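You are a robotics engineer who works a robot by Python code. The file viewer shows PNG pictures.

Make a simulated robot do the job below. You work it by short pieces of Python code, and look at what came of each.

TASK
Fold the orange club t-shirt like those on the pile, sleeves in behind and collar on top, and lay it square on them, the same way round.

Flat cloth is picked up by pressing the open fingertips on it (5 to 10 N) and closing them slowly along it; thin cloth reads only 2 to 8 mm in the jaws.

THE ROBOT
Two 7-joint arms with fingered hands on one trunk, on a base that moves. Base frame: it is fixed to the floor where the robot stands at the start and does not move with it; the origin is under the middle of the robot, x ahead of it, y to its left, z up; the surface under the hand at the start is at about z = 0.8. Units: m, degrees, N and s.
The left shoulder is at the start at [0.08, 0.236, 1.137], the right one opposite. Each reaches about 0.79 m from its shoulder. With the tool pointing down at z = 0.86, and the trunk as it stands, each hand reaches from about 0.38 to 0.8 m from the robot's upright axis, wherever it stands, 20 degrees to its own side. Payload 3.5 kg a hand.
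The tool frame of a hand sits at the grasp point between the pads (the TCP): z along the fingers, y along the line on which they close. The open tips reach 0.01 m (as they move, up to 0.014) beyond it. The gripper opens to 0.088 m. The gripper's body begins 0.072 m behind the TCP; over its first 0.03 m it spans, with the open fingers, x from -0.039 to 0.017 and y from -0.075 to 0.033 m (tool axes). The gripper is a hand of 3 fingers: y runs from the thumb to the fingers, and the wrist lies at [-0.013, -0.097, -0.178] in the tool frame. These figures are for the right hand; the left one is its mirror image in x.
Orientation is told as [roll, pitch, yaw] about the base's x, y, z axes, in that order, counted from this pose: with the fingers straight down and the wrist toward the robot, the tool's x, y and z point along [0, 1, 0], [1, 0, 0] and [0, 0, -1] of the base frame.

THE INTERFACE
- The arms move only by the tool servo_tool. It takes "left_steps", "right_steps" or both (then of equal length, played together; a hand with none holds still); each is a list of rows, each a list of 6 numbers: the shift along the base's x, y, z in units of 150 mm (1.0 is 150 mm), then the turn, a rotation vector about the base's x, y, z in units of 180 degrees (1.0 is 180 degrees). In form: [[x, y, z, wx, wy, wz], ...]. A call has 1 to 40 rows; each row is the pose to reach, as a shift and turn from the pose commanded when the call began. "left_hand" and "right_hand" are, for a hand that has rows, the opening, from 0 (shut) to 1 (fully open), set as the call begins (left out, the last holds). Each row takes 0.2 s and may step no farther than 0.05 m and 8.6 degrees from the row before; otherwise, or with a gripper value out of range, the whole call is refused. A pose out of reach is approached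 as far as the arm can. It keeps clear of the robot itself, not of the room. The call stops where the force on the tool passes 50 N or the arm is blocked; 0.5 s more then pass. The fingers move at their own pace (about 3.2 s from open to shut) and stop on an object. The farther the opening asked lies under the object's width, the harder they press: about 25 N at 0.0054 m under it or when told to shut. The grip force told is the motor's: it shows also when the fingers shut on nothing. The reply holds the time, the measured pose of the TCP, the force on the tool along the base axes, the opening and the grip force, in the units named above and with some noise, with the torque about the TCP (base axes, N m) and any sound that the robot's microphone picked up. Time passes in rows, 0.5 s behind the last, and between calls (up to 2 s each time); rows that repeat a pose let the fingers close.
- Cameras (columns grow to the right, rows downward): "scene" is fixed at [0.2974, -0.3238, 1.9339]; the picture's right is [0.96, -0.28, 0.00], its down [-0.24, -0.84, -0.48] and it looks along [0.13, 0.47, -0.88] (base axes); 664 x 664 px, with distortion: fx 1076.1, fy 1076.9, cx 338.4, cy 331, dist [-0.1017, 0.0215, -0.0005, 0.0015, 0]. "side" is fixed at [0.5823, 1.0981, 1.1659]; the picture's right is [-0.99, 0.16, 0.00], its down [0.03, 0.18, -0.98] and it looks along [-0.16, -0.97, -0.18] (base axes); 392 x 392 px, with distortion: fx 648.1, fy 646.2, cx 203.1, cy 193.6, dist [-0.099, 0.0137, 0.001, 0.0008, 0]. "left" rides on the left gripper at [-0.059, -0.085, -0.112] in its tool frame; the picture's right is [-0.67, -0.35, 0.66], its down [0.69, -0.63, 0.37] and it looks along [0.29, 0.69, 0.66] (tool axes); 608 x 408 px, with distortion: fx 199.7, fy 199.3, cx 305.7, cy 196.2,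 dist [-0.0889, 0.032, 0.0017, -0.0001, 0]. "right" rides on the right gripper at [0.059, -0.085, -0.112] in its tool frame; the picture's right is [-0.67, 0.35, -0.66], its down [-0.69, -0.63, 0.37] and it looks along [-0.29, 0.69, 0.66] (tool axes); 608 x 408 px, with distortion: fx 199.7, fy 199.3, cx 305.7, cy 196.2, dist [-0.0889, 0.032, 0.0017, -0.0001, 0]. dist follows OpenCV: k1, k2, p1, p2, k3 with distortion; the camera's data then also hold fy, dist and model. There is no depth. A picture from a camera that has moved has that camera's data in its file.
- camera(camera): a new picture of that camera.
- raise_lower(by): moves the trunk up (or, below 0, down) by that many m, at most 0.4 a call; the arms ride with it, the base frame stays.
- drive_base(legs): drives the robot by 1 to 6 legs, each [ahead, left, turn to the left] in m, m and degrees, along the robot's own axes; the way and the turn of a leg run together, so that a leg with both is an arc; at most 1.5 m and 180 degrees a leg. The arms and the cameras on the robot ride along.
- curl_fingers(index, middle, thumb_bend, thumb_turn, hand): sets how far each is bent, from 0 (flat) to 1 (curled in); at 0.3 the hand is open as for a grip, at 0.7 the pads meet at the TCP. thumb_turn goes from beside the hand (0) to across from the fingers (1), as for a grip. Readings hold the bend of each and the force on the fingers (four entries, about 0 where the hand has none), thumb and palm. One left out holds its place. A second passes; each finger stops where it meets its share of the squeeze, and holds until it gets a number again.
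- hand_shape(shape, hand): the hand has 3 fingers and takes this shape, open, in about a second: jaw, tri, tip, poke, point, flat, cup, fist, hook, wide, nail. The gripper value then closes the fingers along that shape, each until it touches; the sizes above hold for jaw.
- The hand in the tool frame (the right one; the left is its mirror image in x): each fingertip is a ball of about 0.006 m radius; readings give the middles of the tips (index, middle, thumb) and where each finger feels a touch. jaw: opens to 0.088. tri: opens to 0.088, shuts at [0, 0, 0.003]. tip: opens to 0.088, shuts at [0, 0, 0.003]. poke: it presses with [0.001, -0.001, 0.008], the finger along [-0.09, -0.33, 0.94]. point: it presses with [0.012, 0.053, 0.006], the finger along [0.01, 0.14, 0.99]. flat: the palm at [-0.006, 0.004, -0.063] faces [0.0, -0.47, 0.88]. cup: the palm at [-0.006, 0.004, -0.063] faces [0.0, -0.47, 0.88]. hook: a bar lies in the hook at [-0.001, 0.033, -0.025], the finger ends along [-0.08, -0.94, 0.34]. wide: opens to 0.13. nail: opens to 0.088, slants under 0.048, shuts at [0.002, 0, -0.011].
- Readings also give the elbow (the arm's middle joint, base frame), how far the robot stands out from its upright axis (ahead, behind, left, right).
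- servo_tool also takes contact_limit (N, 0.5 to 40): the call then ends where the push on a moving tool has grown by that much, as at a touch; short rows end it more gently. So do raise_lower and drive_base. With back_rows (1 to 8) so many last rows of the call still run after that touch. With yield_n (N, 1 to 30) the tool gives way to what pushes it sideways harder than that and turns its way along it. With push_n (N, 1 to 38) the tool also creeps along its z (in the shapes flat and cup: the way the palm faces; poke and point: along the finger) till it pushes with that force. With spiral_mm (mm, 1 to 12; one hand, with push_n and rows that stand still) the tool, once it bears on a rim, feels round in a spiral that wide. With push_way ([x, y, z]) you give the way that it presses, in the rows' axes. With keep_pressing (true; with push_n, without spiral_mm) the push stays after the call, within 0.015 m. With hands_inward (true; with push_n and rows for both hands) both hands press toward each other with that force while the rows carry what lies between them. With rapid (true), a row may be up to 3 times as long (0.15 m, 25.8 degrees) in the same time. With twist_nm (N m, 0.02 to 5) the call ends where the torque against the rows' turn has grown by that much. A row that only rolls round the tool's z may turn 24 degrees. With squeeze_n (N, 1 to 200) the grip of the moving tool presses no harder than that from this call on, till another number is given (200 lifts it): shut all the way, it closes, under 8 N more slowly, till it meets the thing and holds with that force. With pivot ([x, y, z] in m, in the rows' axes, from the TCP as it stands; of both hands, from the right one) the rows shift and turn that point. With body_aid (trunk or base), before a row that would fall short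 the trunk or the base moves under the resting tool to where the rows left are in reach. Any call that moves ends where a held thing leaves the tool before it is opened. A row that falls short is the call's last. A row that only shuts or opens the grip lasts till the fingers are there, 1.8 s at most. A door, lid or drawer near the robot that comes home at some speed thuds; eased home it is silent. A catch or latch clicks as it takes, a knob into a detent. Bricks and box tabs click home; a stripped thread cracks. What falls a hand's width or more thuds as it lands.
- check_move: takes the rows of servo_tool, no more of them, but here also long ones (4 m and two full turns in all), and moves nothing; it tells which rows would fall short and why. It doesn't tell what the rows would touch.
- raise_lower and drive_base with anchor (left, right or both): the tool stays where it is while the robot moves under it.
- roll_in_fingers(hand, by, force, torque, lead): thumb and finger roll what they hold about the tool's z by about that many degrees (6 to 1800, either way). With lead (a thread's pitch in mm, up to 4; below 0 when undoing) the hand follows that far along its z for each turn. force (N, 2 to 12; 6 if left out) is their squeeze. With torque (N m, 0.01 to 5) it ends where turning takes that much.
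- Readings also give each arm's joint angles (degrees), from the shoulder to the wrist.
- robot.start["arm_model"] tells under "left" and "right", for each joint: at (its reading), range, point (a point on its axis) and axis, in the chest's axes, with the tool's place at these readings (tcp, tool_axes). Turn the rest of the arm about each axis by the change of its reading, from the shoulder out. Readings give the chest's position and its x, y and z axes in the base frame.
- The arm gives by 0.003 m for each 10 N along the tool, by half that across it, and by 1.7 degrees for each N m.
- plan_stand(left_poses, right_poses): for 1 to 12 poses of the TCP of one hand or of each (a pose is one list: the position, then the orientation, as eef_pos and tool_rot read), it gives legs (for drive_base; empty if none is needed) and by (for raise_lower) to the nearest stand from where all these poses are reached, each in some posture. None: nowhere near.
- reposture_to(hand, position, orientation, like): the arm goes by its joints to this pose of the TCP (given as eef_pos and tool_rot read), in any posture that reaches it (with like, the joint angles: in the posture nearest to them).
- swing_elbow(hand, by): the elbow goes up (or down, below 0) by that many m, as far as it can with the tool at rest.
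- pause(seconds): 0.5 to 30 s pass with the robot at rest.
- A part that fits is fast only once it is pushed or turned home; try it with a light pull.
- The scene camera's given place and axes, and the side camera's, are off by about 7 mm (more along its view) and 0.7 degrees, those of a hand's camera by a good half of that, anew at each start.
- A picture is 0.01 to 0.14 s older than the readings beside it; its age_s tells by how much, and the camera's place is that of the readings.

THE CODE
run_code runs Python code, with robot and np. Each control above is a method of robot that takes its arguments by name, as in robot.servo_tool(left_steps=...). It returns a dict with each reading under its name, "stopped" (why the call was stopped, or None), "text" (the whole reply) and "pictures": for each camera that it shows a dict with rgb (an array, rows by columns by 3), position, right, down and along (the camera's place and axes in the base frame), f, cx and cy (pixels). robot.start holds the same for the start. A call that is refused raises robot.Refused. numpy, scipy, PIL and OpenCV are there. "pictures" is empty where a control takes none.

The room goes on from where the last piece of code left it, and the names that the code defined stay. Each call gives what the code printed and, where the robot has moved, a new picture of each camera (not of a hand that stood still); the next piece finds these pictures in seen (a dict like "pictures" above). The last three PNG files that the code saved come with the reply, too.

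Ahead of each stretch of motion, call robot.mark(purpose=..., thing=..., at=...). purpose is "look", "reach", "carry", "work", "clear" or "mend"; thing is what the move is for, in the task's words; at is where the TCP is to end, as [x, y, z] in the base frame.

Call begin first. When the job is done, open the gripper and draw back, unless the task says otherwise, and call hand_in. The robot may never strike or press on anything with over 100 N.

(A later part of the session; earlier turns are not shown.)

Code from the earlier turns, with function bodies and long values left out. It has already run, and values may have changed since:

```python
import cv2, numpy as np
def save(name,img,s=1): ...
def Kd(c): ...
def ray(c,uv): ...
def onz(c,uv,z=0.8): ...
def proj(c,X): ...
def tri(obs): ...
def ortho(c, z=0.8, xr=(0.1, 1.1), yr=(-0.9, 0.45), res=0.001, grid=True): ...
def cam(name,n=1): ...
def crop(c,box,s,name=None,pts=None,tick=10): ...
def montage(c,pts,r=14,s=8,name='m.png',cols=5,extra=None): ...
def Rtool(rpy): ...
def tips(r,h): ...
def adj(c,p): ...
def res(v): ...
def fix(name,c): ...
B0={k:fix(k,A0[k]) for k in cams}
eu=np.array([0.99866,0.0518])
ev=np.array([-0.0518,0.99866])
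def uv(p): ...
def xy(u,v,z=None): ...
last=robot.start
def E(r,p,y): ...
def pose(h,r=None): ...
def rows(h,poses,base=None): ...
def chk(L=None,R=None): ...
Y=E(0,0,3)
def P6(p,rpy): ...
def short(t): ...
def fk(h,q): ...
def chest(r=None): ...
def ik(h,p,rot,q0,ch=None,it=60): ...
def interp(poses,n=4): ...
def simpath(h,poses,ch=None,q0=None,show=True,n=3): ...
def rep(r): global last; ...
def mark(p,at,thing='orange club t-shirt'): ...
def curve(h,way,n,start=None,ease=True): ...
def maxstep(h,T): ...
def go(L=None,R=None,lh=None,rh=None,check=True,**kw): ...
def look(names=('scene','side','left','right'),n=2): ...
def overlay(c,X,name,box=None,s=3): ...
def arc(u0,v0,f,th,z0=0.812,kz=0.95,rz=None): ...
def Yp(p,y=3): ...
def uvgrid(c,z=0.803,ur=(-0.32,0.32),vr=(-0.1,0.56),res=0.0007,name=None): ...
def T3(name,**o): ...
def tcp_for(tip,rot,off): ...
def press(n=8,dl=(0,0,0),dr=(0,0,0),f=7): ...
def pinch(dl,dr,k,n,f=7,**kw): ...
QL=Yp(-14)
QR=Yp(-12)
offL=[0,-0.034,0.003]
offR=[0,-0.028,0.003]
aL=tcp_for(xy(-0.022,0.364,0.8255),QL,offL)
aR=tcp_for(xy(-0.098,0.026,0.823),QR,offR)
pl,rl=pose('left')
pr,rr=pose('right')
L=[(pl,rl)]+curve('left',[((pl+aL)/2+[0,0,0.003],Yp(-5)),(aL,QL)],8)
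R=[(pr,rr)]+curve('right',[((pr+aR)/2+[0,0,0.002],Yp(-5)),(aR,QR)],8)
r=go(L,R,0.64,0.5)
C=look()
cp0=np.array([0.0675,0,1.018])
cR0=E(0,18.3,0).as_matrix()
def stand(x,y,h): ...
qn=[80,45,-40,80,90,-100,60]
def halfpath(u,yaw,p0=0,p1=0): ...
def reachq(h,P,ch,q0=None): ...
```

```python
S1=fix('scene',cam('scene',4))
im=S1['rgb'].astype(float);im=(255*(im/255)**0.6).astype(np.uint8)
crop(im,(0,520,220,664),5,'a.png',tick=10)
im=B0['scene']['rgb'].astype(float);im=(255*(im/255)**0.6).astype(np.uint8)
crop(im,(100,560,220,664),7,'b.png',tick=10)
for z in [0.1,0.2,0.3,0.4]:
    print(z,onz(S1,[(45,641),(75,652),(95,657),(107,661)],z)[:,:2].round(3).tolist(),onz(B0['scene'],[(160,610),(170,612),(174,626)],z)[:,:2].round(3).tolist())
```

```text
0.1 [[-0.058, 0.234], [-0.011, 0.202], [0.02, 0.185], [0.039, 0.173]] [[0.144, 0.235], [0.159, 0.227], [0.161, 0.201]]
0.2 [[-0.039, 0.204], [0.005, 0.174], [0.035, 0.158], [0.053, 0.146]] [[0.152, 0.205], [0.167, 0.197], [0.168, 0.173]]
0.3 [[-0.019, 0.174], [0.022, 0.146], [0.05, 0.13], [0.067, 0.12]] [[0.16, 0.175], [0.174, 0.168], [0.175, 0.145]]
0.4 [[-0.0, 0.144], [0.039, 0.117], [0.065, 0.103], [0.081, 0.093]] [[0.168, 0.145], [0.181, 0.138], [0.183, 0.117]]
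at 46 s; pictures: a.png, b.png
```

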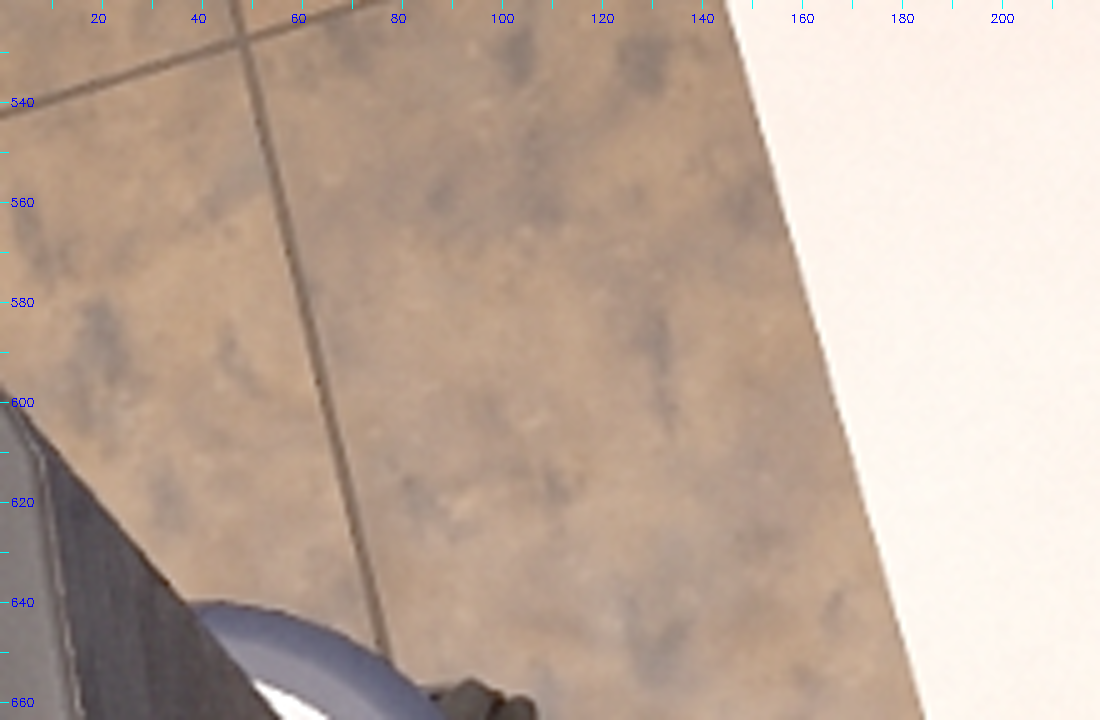

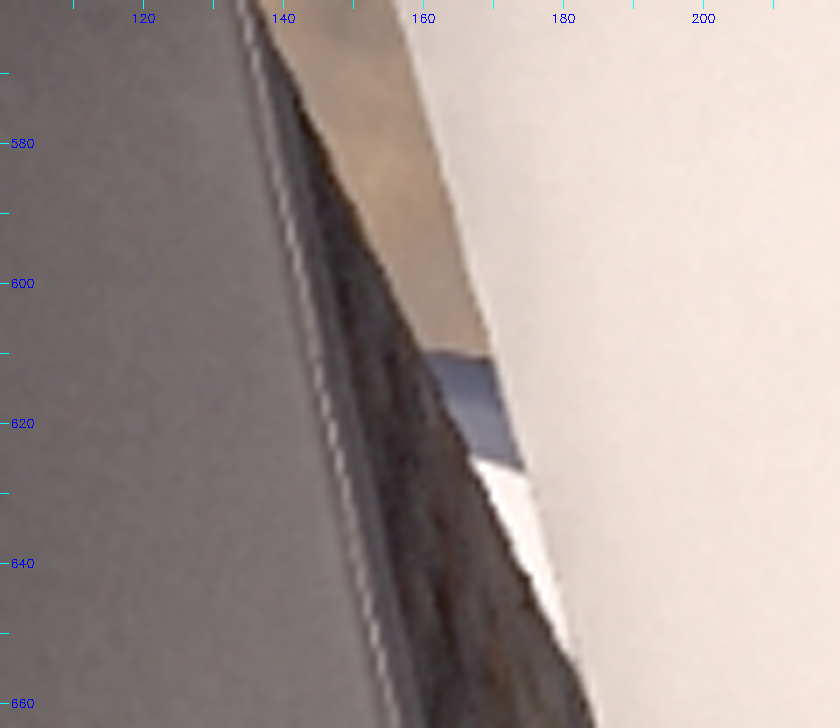

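```python
bL=tcp_for(xy(0.02,0.368,0.8265),QL,offL);cL=tcp_for(xy(0.062,0.374,0.8275),QL,offL)
bR=tcp_for(xy(-0.065,0.024,0.8215),QR,offR);cR_=tcp_for(xy(-0.032,0.024,0.8205),QR,offR)
L=curve('left',[(bL,QL),(cL,QL),(cL+[0.004,0,0.025],QL)],9);R=curve('right',[(bR,QR),(cR_,QR),(cR_+[0.004,0,0.025],QR)],9)
L2=curve('left',[(np.array([0.56,0.17,0.92]),Yp(-5,-20)),(np.array([0.45,0.12,0.95]),Yp(0,-65))],12,start=L[-1])
R2=curve('right',[(np.array([0.48,-0.18,0.93]),Yp(-4,3)),(np.array([0.40,-0.22,1.0]),Yp(0,8))],12,start=R[-1])
print(maxstep('left',L+L2),maxstep('right',R+R2))
mark('work',cL,'sleeve of the orange club t-shirt')
r=go(L,R)
mark('clear',L2[-1][0])
r=go(L2,R2,0.30,0.30)
C=look()
uvgrid(C['scene'],0.808,name='a.png');crop(C['side'],(60,210,260,370),6,'c.png',tick=20);
```

```text
(np.float64(0.021922839662255868), np.float64(7.99137489219208)) (np.float64(0.0229579792859638), np.float64(1.7341902171926913))
t 48.4 stopped: None
  l [0.621  0.1972 0.8637] uv [0.0988 0.3733] [0.1, -14.1, 3.2] F [-2.4, 0.8, 1.2] w 0.0546 gf 0.1 ff [0.0, 0.0, 0.1, 0.0, 0.0, 0.0] q [ 83.  34. -28.  59.  48. -76.  53.]
  r [ 0.5398 -0.1576  0.8546] uv [-0.0007  0.0232] [0.1, -12.0, 3.0] F [-1.4, -0.6, -0.3] w 0.0438 gf 0.1 ff [0.0, 0.0, 0.1, 0.1, 0.0, 0.0] q [ 104.   58.  -84.   87. -144.   62. -130.]
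t 51.4 stopped: None
  l [0.4496 0.1202 0.95  ] uv [-0.0764  0.3053] [-0.1, 0.2, -64.8] F [-2.0, 0.3, 0.3] w 0.0252 gf 0.1 ff [0.1, 0.1, 0.1, 0.1, 0.0, 0.0] q [  85.   41.  -21.   79.  116. -116.   18.]
  r [ 0.3997 -0.22    0.9995] uv [-0.1438 -0.0319] [0.0, -0.1, 7.8] F [-1.6, 0.4, -1.6] w 0.0279 gf 0.0 ff [0.1, 0.0, 0.1, 0.0, 0.1, 0.1] q [ 121.   82.  -80.  108. -118.   84. -155.]
at 51 s; pictures: scene, right, left, side, a.png, c.png
```

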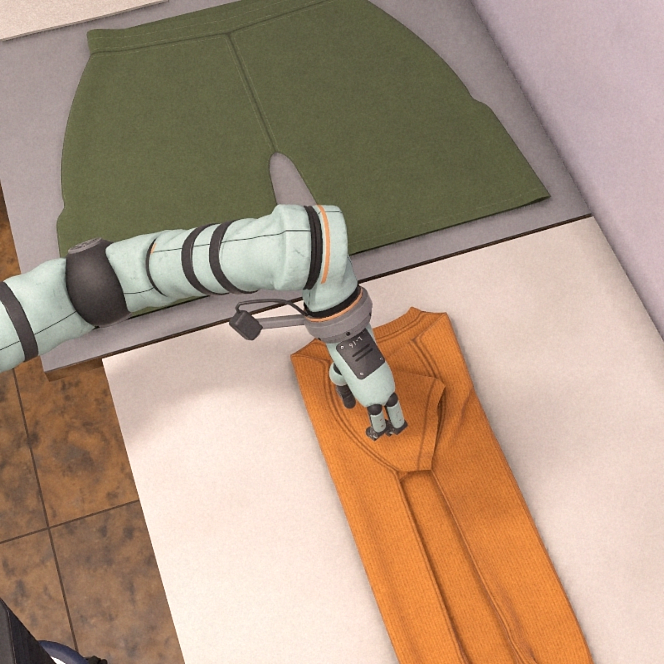

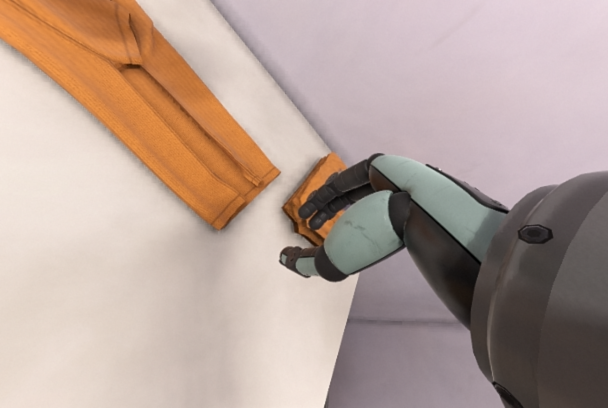

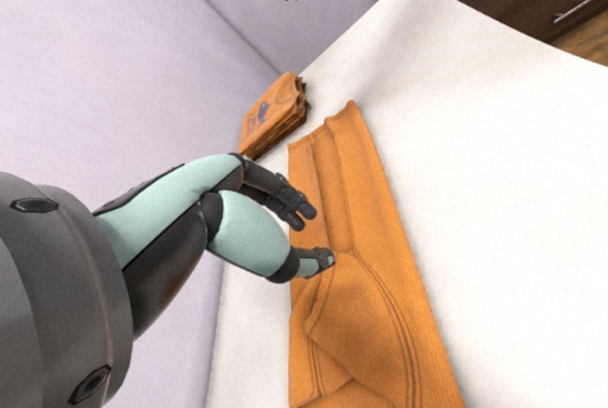

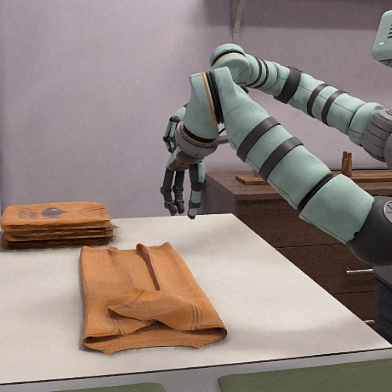

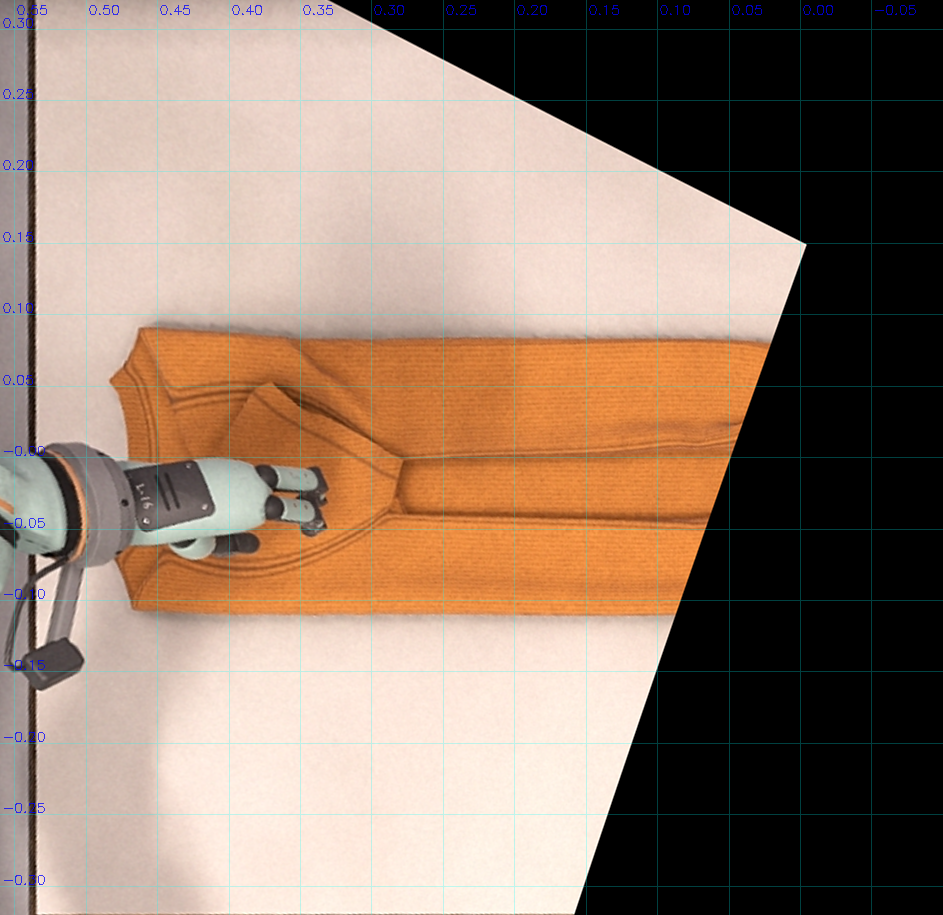

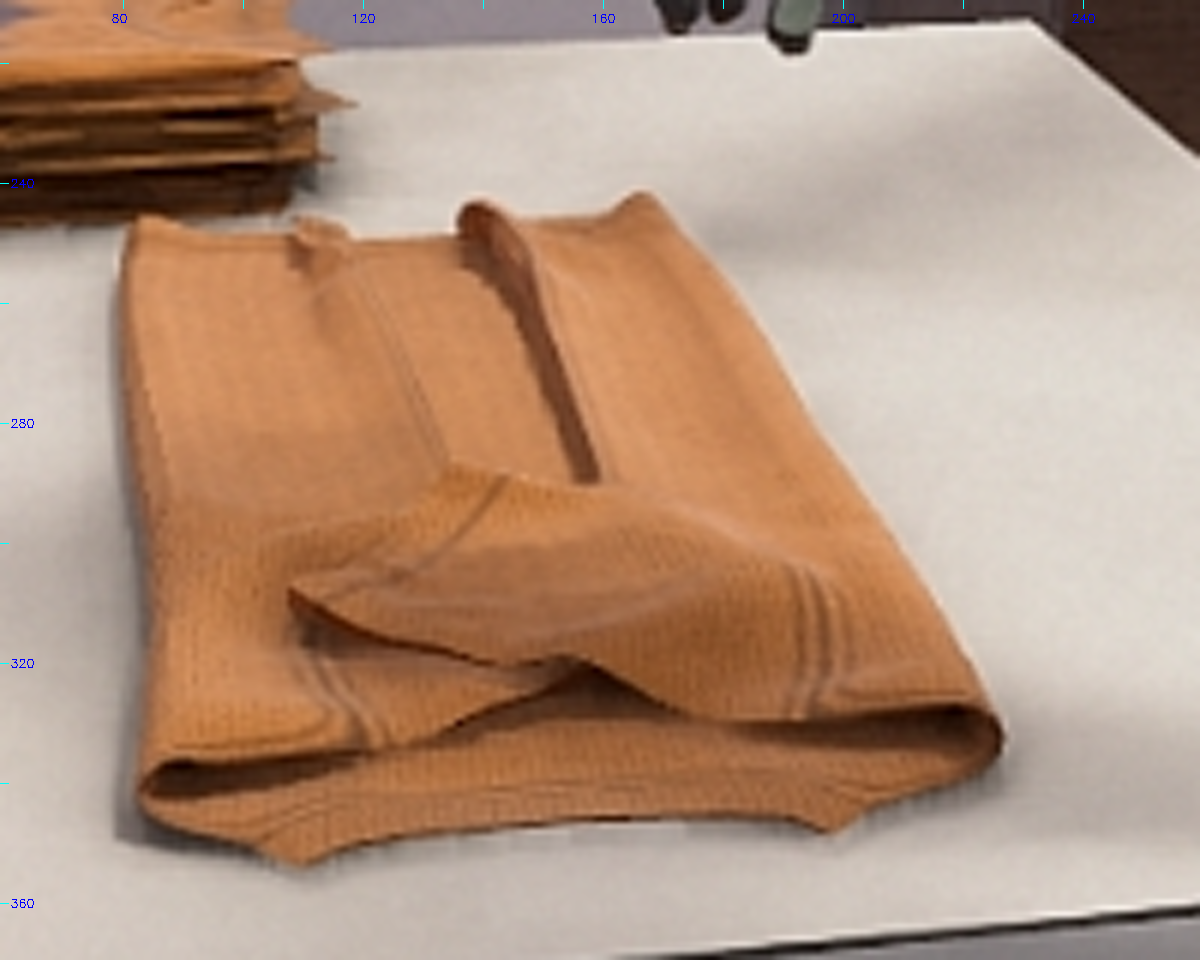

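```python
C2=look(n=4)
crop(C2['left'],(225,55,385,185),7,'a.png',tick=10);crop(C2['right'],(190,135,370,255),6,'b.png',tick=10)
ch=chest()
tgt=np.array([0.30,-0.2,0.97])
q=simpath('right',[(np.array([0.35,-0.2,0.92]),Y),(tgt,Yp(0,90))],ch,qn,n=8)
q0=np.array(last['right_joint angles'])
for s in np.linspace(0,1,11):
    x,Rm,pts,axs=fk('right',q0+(q-q0)*s);X=ch[1]@x+ch[0];W=pts@ch[1].T+ch[0]
    cm=X+ch[1]@Rm@np.array([0.059,-0.085,-0.112])
    print(round(s,1),X.round(3),'cam',cm.round(2),'w',W[5].round(2),W[6].round(2),'elb',W[3].round(2))
qlike=q
```

```text
r [ 0.35 -0.2   0.92] [0. 0. 3.] err 0.000 0 q [  80.   72.  -39.  124.  101. -110.   98.] mg 20 elb [ 0.14 -0.47  1.01]
r [ 0.3  -0.2   0.97] [ 0.  0. 90.] err 0.000 0 q [  75.   70.  -23.  106.  151. -110.    3.] mg 13 elb [ 0.13 -0.47  1.  ]
0.0 [ 0.396 -0.221  1.003] cam [ 0.3  -0.17  1.11] w [ 0.3  -0.25  1.18] [ 0.33 -0.24  1.14] elb [ 0.11 -0.46  1.14]
0.1 [ 0.368 -0.125  1.027] cam [ 0.3  -0.15  1.16] w [ 0.3  -0.24  1.18] [ 0.33 -0.22  1.14] elb [ 0.12 -0.46  1.13]
0.2 [ 0.347 -0.06   1.096] cam [ 0.31 -0.15  1.21] w [ 0.31 -0.24  1.18] [ 0.32 -0.2   1.15] elb [ 0.13 -0.46  1.12]
0.3 [ 0.355 -0.044  1.182] cam [ 0.34 -0.18  1.25] w [ 0.31 -0.24  1.17] [ 0.32 -0.19  1.17] elb [ 0.13 -0.46  1.1 ]
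0.4 [ 0.395 -0.076  1.245] cam [ 0.37 -0.23  1.24] w [ 0.31 -0.24  1.17] [ 0.33 -0.2   1.18] elb [ 0.13 -0.46  1.09]
0.5 [ 0.453 -0.13   1.253] cam [ 0.4  -0.26  1.2 ] w [ 0.31 -0.25  1.17] [ 0.35 -0.21  1.18] elb [ 0.14 -0.46  1.08]
0.6 [ 0.496 -0.179  1.201] cam [ 0.4  -0.28  1.14] w [ 0.31 -0.25  1.16] [ 0.36 -0.22  1.17] elb [ 0.14 -0.46  1.06]
0.7 [ 0.501 -0.203  1.115] cam [ 0.37 -0.28  1.09] w [ 0.31 -0.26  1.16] [ 0.36 -0.24  1.15] elb [ 0.14 -0.46  1.05]
0.8 [ 0.458 -0.204  1.033] cam [ 0.32 -0.27  1.06] w [ 0.31 -0.27  1.16] [ 0.35 -0.24  1.13] elb [ 0.14 -0.46  1.03]
0.9 [ 0.383 -0.197  0.983] cam [ 0.28 -0.27  1.06] w [ 0.31 -0.28  1.15] [ 0.33 -0.25  1.11] elb [ 0.14 -0.47  1.02]
1.0 [ 0.3  -0.2   0.97] cam [ 0.24 -0.28  1.08] w [ 0.31 -0.3   1.15] [ 0.31 -0.26  1.1 ] elb [ 0.13 -0.47  1.  ]
at 51 s; pictures: a.png, b.png
```

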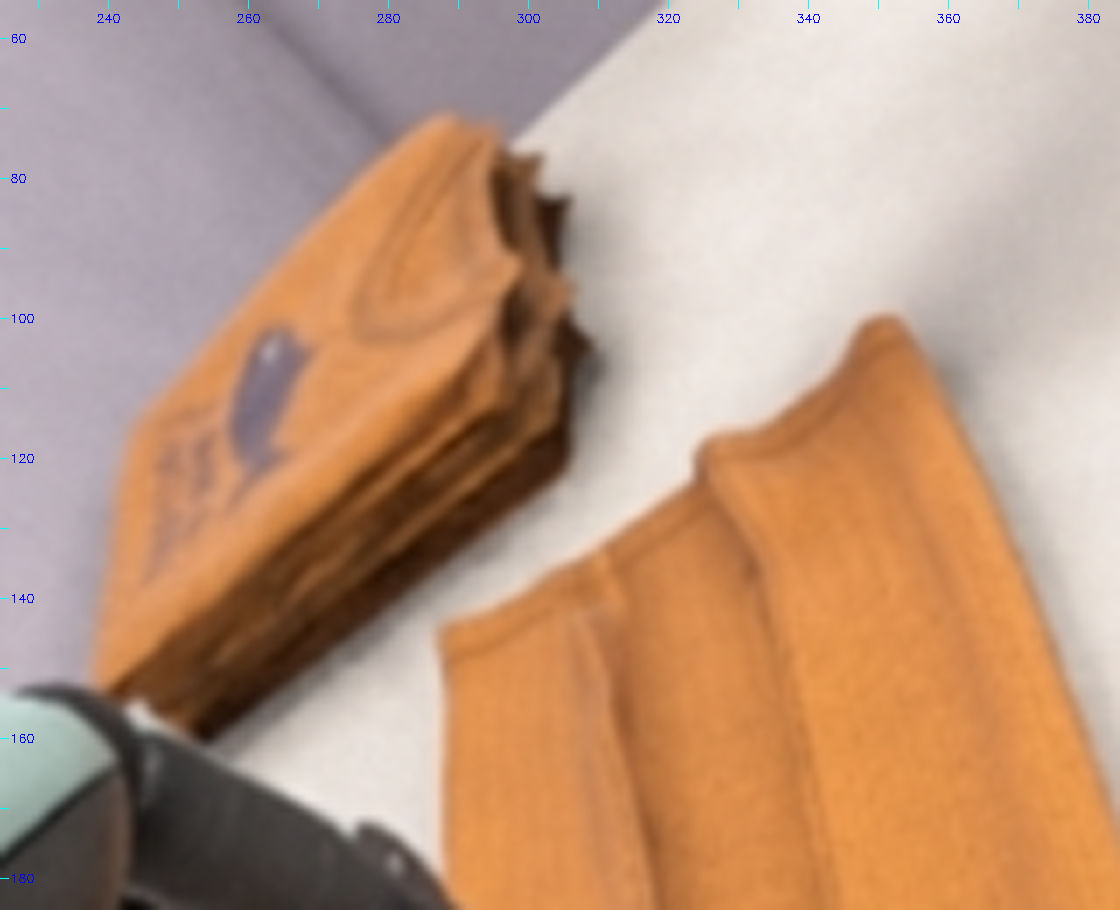

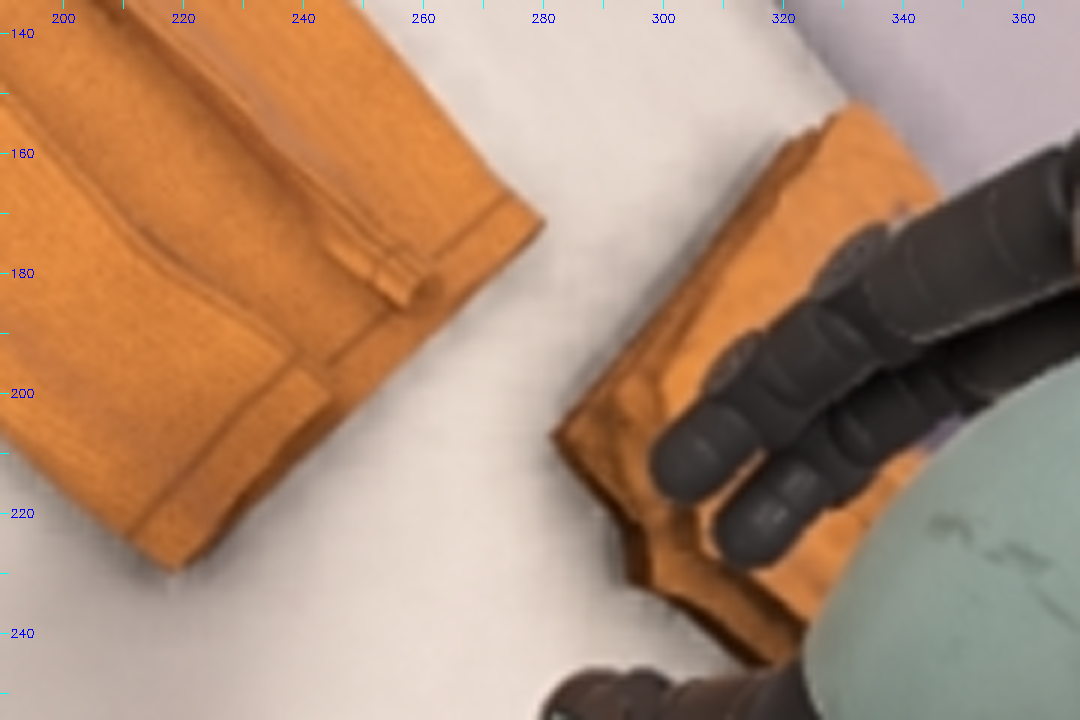

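```python
mark('reach',xy(-0.083,0.02,0.813))
try:
    r=rep(robot.reposture_to(hand='right',position=[0.29,-0.18,0.94],orientation=[0,0,90],like=[float(a) for a in qlike]))
    print(r['text'][:300])
except Exception as e: print('refused',e)
```

```text
t 56.0 stopped: None
  l [0.4495 0.1201 0.9503] uv [-0.0765  0.3052] [-0.1, 0.2, -64.7] F [-0.9, -0.5, -0.3] w 0.0252 gf 0.0 ff [0.0, 0.0, 0.0, 0.0, 0.0, 0.0] q [  85.   41.  -21.   79.  116. -115.   18.]
  r [ 0.2901 -0.1803  0.9401] uv [-0.2512  0.0134] [0.2, 0.1, 90.0] F [-0.2, 0.3, -0.1] w 0.0281 gf 0.0 ff [0.0, 0.1, 0.1, 0.0, 0.0, 0.0] q [  72.   70.  -24.  111.  145. -104.    2.]
clock: 56.0
left_eef_pos: [0.4495, 0.1201, 0.9503]
left_tool_rot: [-0.1, 0.2, -64.7]
left_ft_force: [-0.9, -0.5, -0.3]
left_wrist_torque: [-0.09, -0.09, 0.1]
left_grip_width: 0.0252
left_gripper_force: 0.0
left_shape: jaw
left_bend: [0.58, 0.58, 0.59, 1.0]
left_finger forces: [0.0, 0.0, 0.0, 0.0, 0.
at 56 s; pictures: scene, right, side
```

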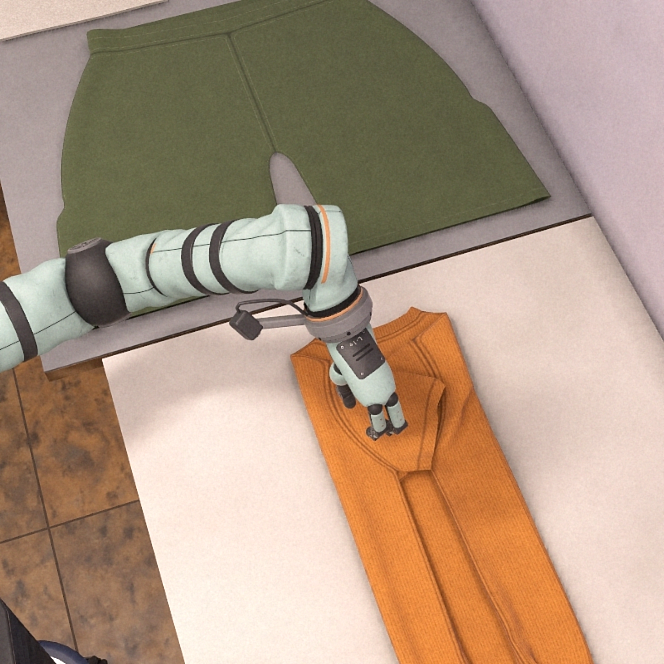

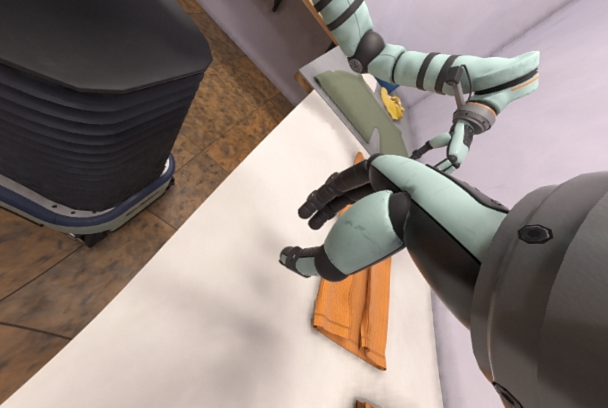

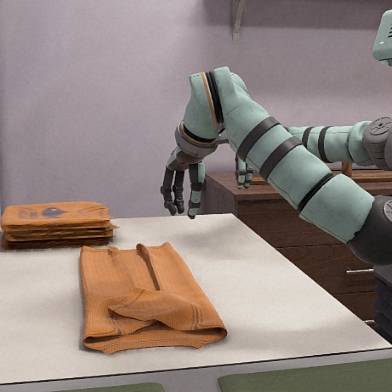

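```python
C=C2
T3('hem far',right=(280,171.5),left=(287.5,144),side=(82,244))
T3('hem near',right=(219,229),left=(352,99.7),side=(167,241.5))
T3('near flap corner',right=(244.5,200.5),left=(325,117.5),side=(138,243))
T3('collar far',scene=(412.5,307),side=(110,353.5))
print('collar near',uv(onz(C['side'],[(198.5,348)],0.8033)),uv(onz(C['side'],[(110,353.5)],0.8033)))
T3('pile collar tip L',left=(299,92.5),side=(115.5,217.5))
T3('pile collar tip R',left=(296,73.5),side=(110,208))
T3('pile emblem top',left=(269.5,104),side=(67,211.5))
T3('pile neck bottom',left=(277,102.5),side=(77,212))
Cr=fix('right',cam('right',3))
for z in [0.0,0.05,0.1,0.15]: print(z,onz(Cr,[(88,246),(173,182),(170,155),(0,205)],z)[:,:2]-[-0.186,0])
def halfarc(u,v0,v1,z0,z1,hz,ts):
    out=[]
    for t in ts:
        a=np.radians(t);out.append(xy(u,(v0+v1)/2-(v1-v0)/2*np.cos(a),z0+(z1-z0)*t/180+hz*np.sin(a)))
    return out
for bx,by in [(0.175,0.01),(0.175,0.03),(0.16,0.01)]:
    d=np.array([-bx,-by,0])
    ts=[0,30,60,90,120,150,180]
    L=[(d+xy(0.055,0.02,0.9),Yp(0,-87))]+[(d+p,Yp(-15*t/180,-87)) for p,t in zip(halfarc(0.055,0.02,0.49,0.81,0.84,0.19,ts),ts)]
    R=[(d+xy(-0.083,0.02,0.9),Yp(0,93))]+[(d+p,Yp(0,93)) for p in halfarc(-0.083,0.02,0.49,0.81,0.84,0.19,ts)]
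    print(bx,by,short(chk(L,R)))
```

```text
hem far uv [ 0.0728 -0.0021] z 0.8197 [0.0014, 0.0017, 0.003]
hem near uv [-0.1019  0.0001] z 0.8158 [0.0029, 0.0022, 0.0045]
near flap corner uv [-0.0393  0.0044] z 0.8195 [0.0013, 0.0002, 0.0014]
collar far uv [0.0563 0.4846] z 0.8037 [0.0001, 0.0001]
collar near [[-0.0608  0.4897]] [[0.0562 0.4839]]
pile collar tip L uv [-0.0019 -0.0974] z 0.8518 [0.0005, 0.0005]
pile collar tip R uv [ 0.0022 -0.1993] z 0.8516 [0.0006, 0.0006]
pile emblem top uv [ 0.101  -0.1569] z 0.8568 [0.0003, 0.0003]
pile neck bottom uv [ 0.0779 -0.1447] z 0.8540 [0.0039, 0.0039]
0.0 [[ 0.1968 -0.1798]
 [ 0.1928  0.2195]
 [ 0.0745  0.3212]
 [-0.0429 -0.1903]]
0.05 [[ 0.2073 -0.1839]
 [ 0.2035  0.1965]
 [ 0.0908  0.2933]
 [-0.021  -0.1938]]
0.1 [[ 0.2178 -0.1879]
 [ 0.2142  0.1734]
 [ 0.1071  0.2654]
 [ 0.0009 -0.1973]]
0.15 [[ 0.2283 -0.1919]
 [ 0.2248  0.1504]
 [ 0.1234  0.2375]
 [ 0.0228 -0.2008]]
0.175 0.01 every row is in reach
0.175 0.03 every row is in reach
0.16 0.01 every row is in reach
at 56 s; pictures: scene, side
```

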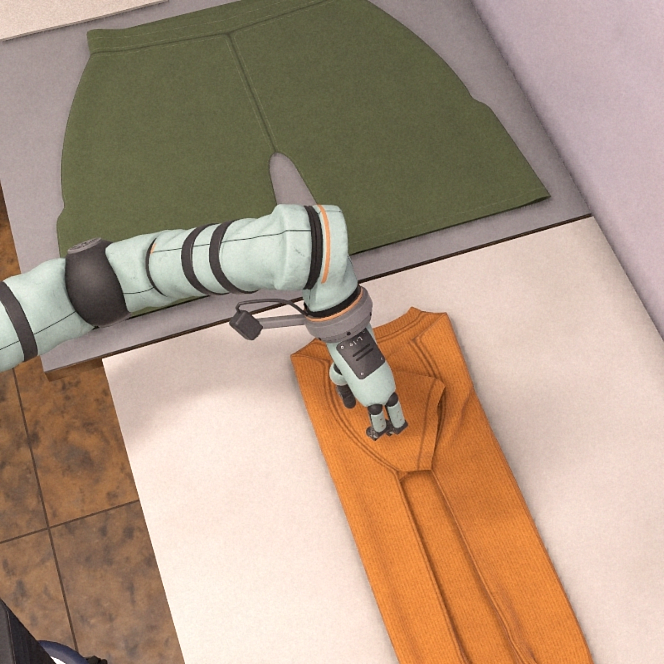

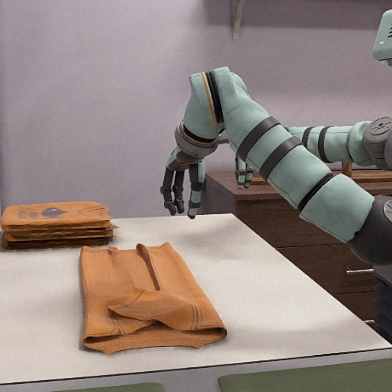

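```python
mark('reach',xy(-0.080,0.025,0.813))
r=rep(robot.drive_base(legs=[[0.175,0.02,0]]));print(r['robot x, y, heading'])
QL=Yp(0,-87);QR=Yp(0,93)
L=curve('left',[(xy(0.06,0.07,0.885),Yp(0,-84)),(xy(0.053,0.024,0.838),QL)],12)
R=curve('right',[(xy(-0.08,0.026,0.88),QR),(xy(-0.080,0.026,0.838),QR)],12)
print(maxstep('left',L))
r=go(L,R,0.33,0.33)
C=look()
for h in ['left','right']:
    T=tips(r,h);G=T.copy();G[:,2]=0.808;print(h,uv(T))
    overlay(C[h],G,h+'.png',(180,130,430,360),4)
```

```text
t 58.0 stopped: None
  l [0.6196 0.1422 0.9491] uv [0.0945 0.3184] [-0.2, 0.2, -64.5] F [-1.4, 0.5, 0.8] w 0.0252 gf 0.0 ff [0.0, 0.0, 0.1, 0.1, 0.0, 0.0] q [  85.   41.  -21.   79.  116. -115.   18.]
  r [ 0.4612 -0.1584  0.939 ] uv [-0.0792  0.0264] [0.2, 0.0, 90.2] F [-1.8, -0.1, -1.8] w 0.0281 gf 0.1 ff [0.0, 0.1, 0.0, 0.0, 0.0, 0.0] q [  72.   70.  -24.  111.  145. -104.    2.]
[-0.0186, 0.019, -0.0]
(np.float64(0.03442268108357022), np.float64(2.6253956398800122))
t 61.4 stopped: None
  l [ 0.5922 -0.1541  0.8384] uv [0.0518 0.0239] [0.0, 0.1, -87.0] F [-1.0, 0.3, 0.9] w 0.0287 gf 0.0 ff [0.0, 0.0, 0.1, 0.1, 0.1, 0.1] q [100.  -1. -29.  36.  93. -90. -16.]
  r [ 0.4591 -0.1598  0.8388] uv [-0.0814  0.0252] [-0.1, -0.1, 93.1] F [-0.8, 0.4, -0.5] w 0.0281 gf 0.1 ff [0.0, 0.0, 0.0, 0.0, 0.1, 0.0] q [ 57.  64. -24. 113. 132. -98.  -9.]
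left [[0.0463 0.0038]
 [0.0602 0.0028]
 [0.0516 0.045 ]]
right [[-0.0867  0.0451]
 [-0.0724  0.0456]
 [-0.0817  0.0031]]
at 61 s; pictures: scene, right, left, side, left.png, right.png
```

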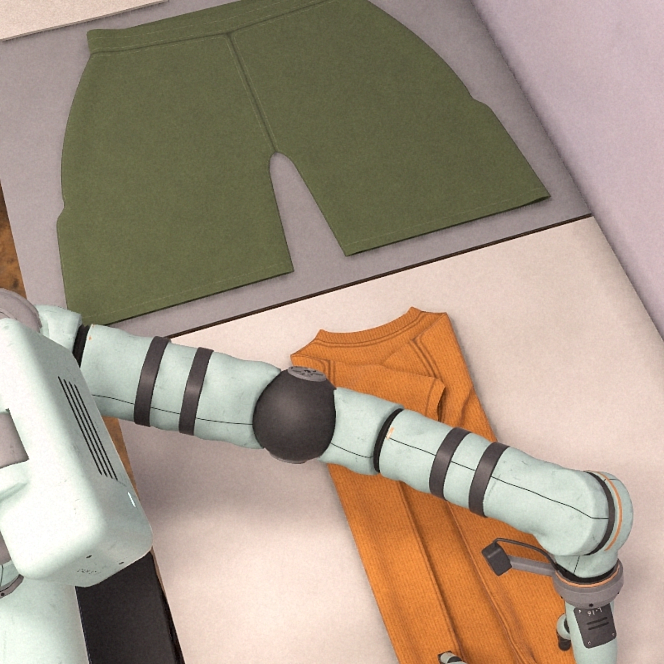

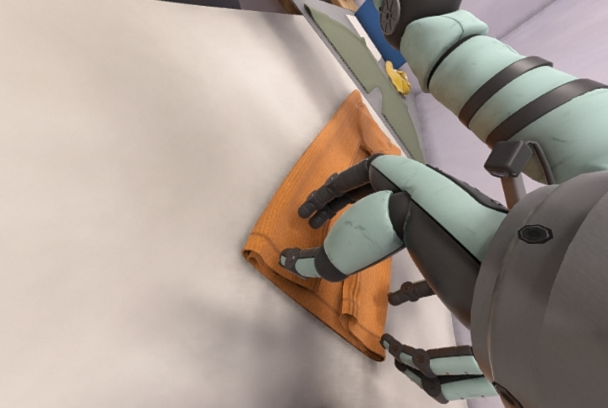

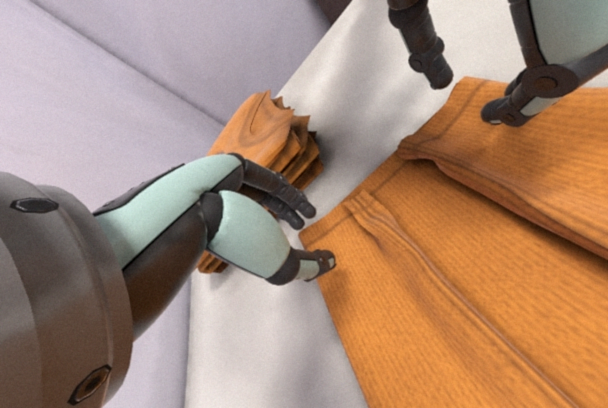

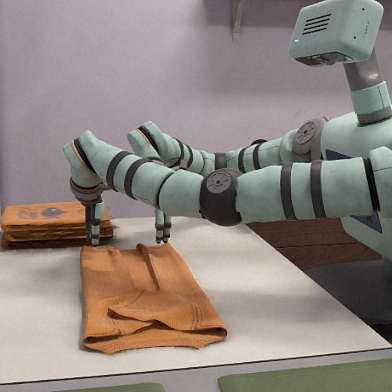

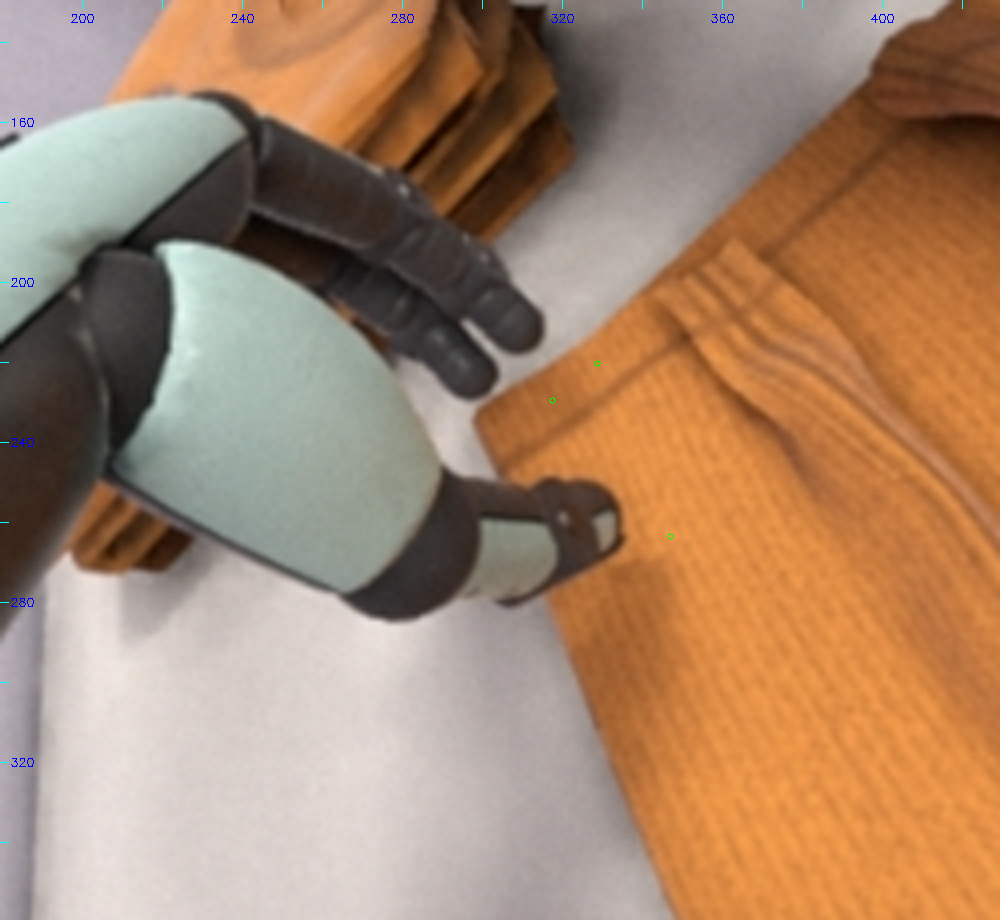

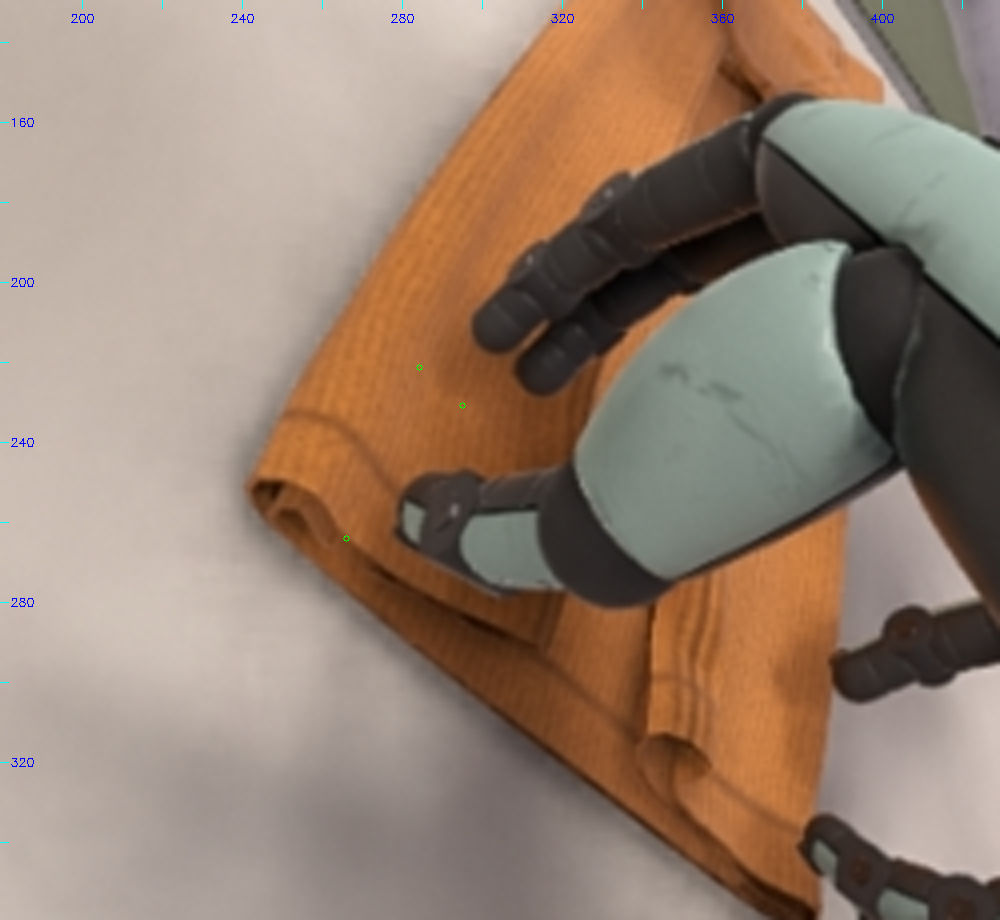

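```python
r=press(11,np.r_[0.002*ev+0.001*eu,-0.016],np.r_[0.004*ev+0.001*eu,-0.016])
if min(r['left_ft_force'][2],r['right_ft_force'][2])<4.5: r=press(3)
assert min(r['left_ft_force'][2],r['right_ft_force'][2])>4
r=pinch(np.r_[0.014*ev,0],np.r_[0.016*ev,0],4,8)
pl,rl=pose('left');pr,rr=pose('right')
ul,vl=uv(pl);ur,vr=uv(pr)
V1=0.455
ts=[2,5,10,16,22]
L=[(p,rl) for p in halfarc(ul,vl,V1,pl[2],0.845,0.18,ts)];R=[(p,rr) for p in halfarc(ur,vr,V1,pr[2],0.845,0.18,ts)]
mark('work',xy(ur,V1,0.84))
r=go(L,R)
C=look()
crop(C['left'],(230,100,480,330),4,'a.png',tick=10);crop(C['right'],(200,150,420,380),4,'b.png',tick=10);crop(C['side'],(40,170,260,370),5,'c.png',tick=20);
```

```text
t 64.1 stopped: None
  l [ 0.5926 -0.152   0.8138] uv [0.0523 0.026 ] [0.0, -0.1, -87.0] F [-0.2, -0.2, 6.1] w 0.0293 gf 0.1 ff [0.0, 0.1, 0.0, 0.1, 0.0, 0.0] q [ 98.  -2. -29.  35.  92. -88. -19.]
  r [ 0.46   -0.1555  0.8134] uv [-0.0803  0.0294] [-0.2, 0.0, 93.1] F [0.9, -2.2, 9.7] w 0.0261 gf 0.1 ff [0.1, 0.0, 0.1, 0.0, 0.0, 0.0] q [ 55.  62. -25. 113. 128. -97. -12.]
t 66.4 stopped: None
  l [ 0.5912 -0.1375  0.8142] uv [0.0517 0.0406] [0.1, 0.0, -87.0] F [0.6, 0.0, 6.6] w 0.0 gf 24.7 ff [0.0, 0.0, 0.0, 0.0, 0.0, 0.1] q [ 94.   1. -30.  41.  92. -90. -16.]
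  r [ 0.4591 -0.1394  0.8126] uv [-0.0803  0.0455] [-0.2, -0.1, 93.1] F [-2.2, -0.4, 5.9] w 0.0 gf 24.6 ff [0.1, 0.1, 0.1, 0.0, 0.1, 0.0] q [ 56.  60. -26. 113. 126. -96. -10.]
t 68.7 stopped: None
  l [ 0.5917 -0.122   0.8817] uv [0.053 0.056] [0.0, 0.1, -87.0] F [-0.3, 0.8, -1.0] w 0.0 gf 24.8 ff [0.0, 0.1, 0.0, 0.0, 0.0, 0.1] q [  98.    5.  -27.   47.   98. -100.   -7.]
  r [ 0.4588 -0.1234  0.8812] uv [-0.0798  0.0615] [-0.1, -0.1, 93.2] F [-2.7, -0.6, -0.8] w 0.0 gf 25.0 ff [0.0, 0.0, 0.0, 0.1, 0.1, 0.0] q [ 68.  63. -28. 114. 134. -98.  -1.]
at 69 s; pictures: scene, right, left, side, a.png, b.png, c.png
```

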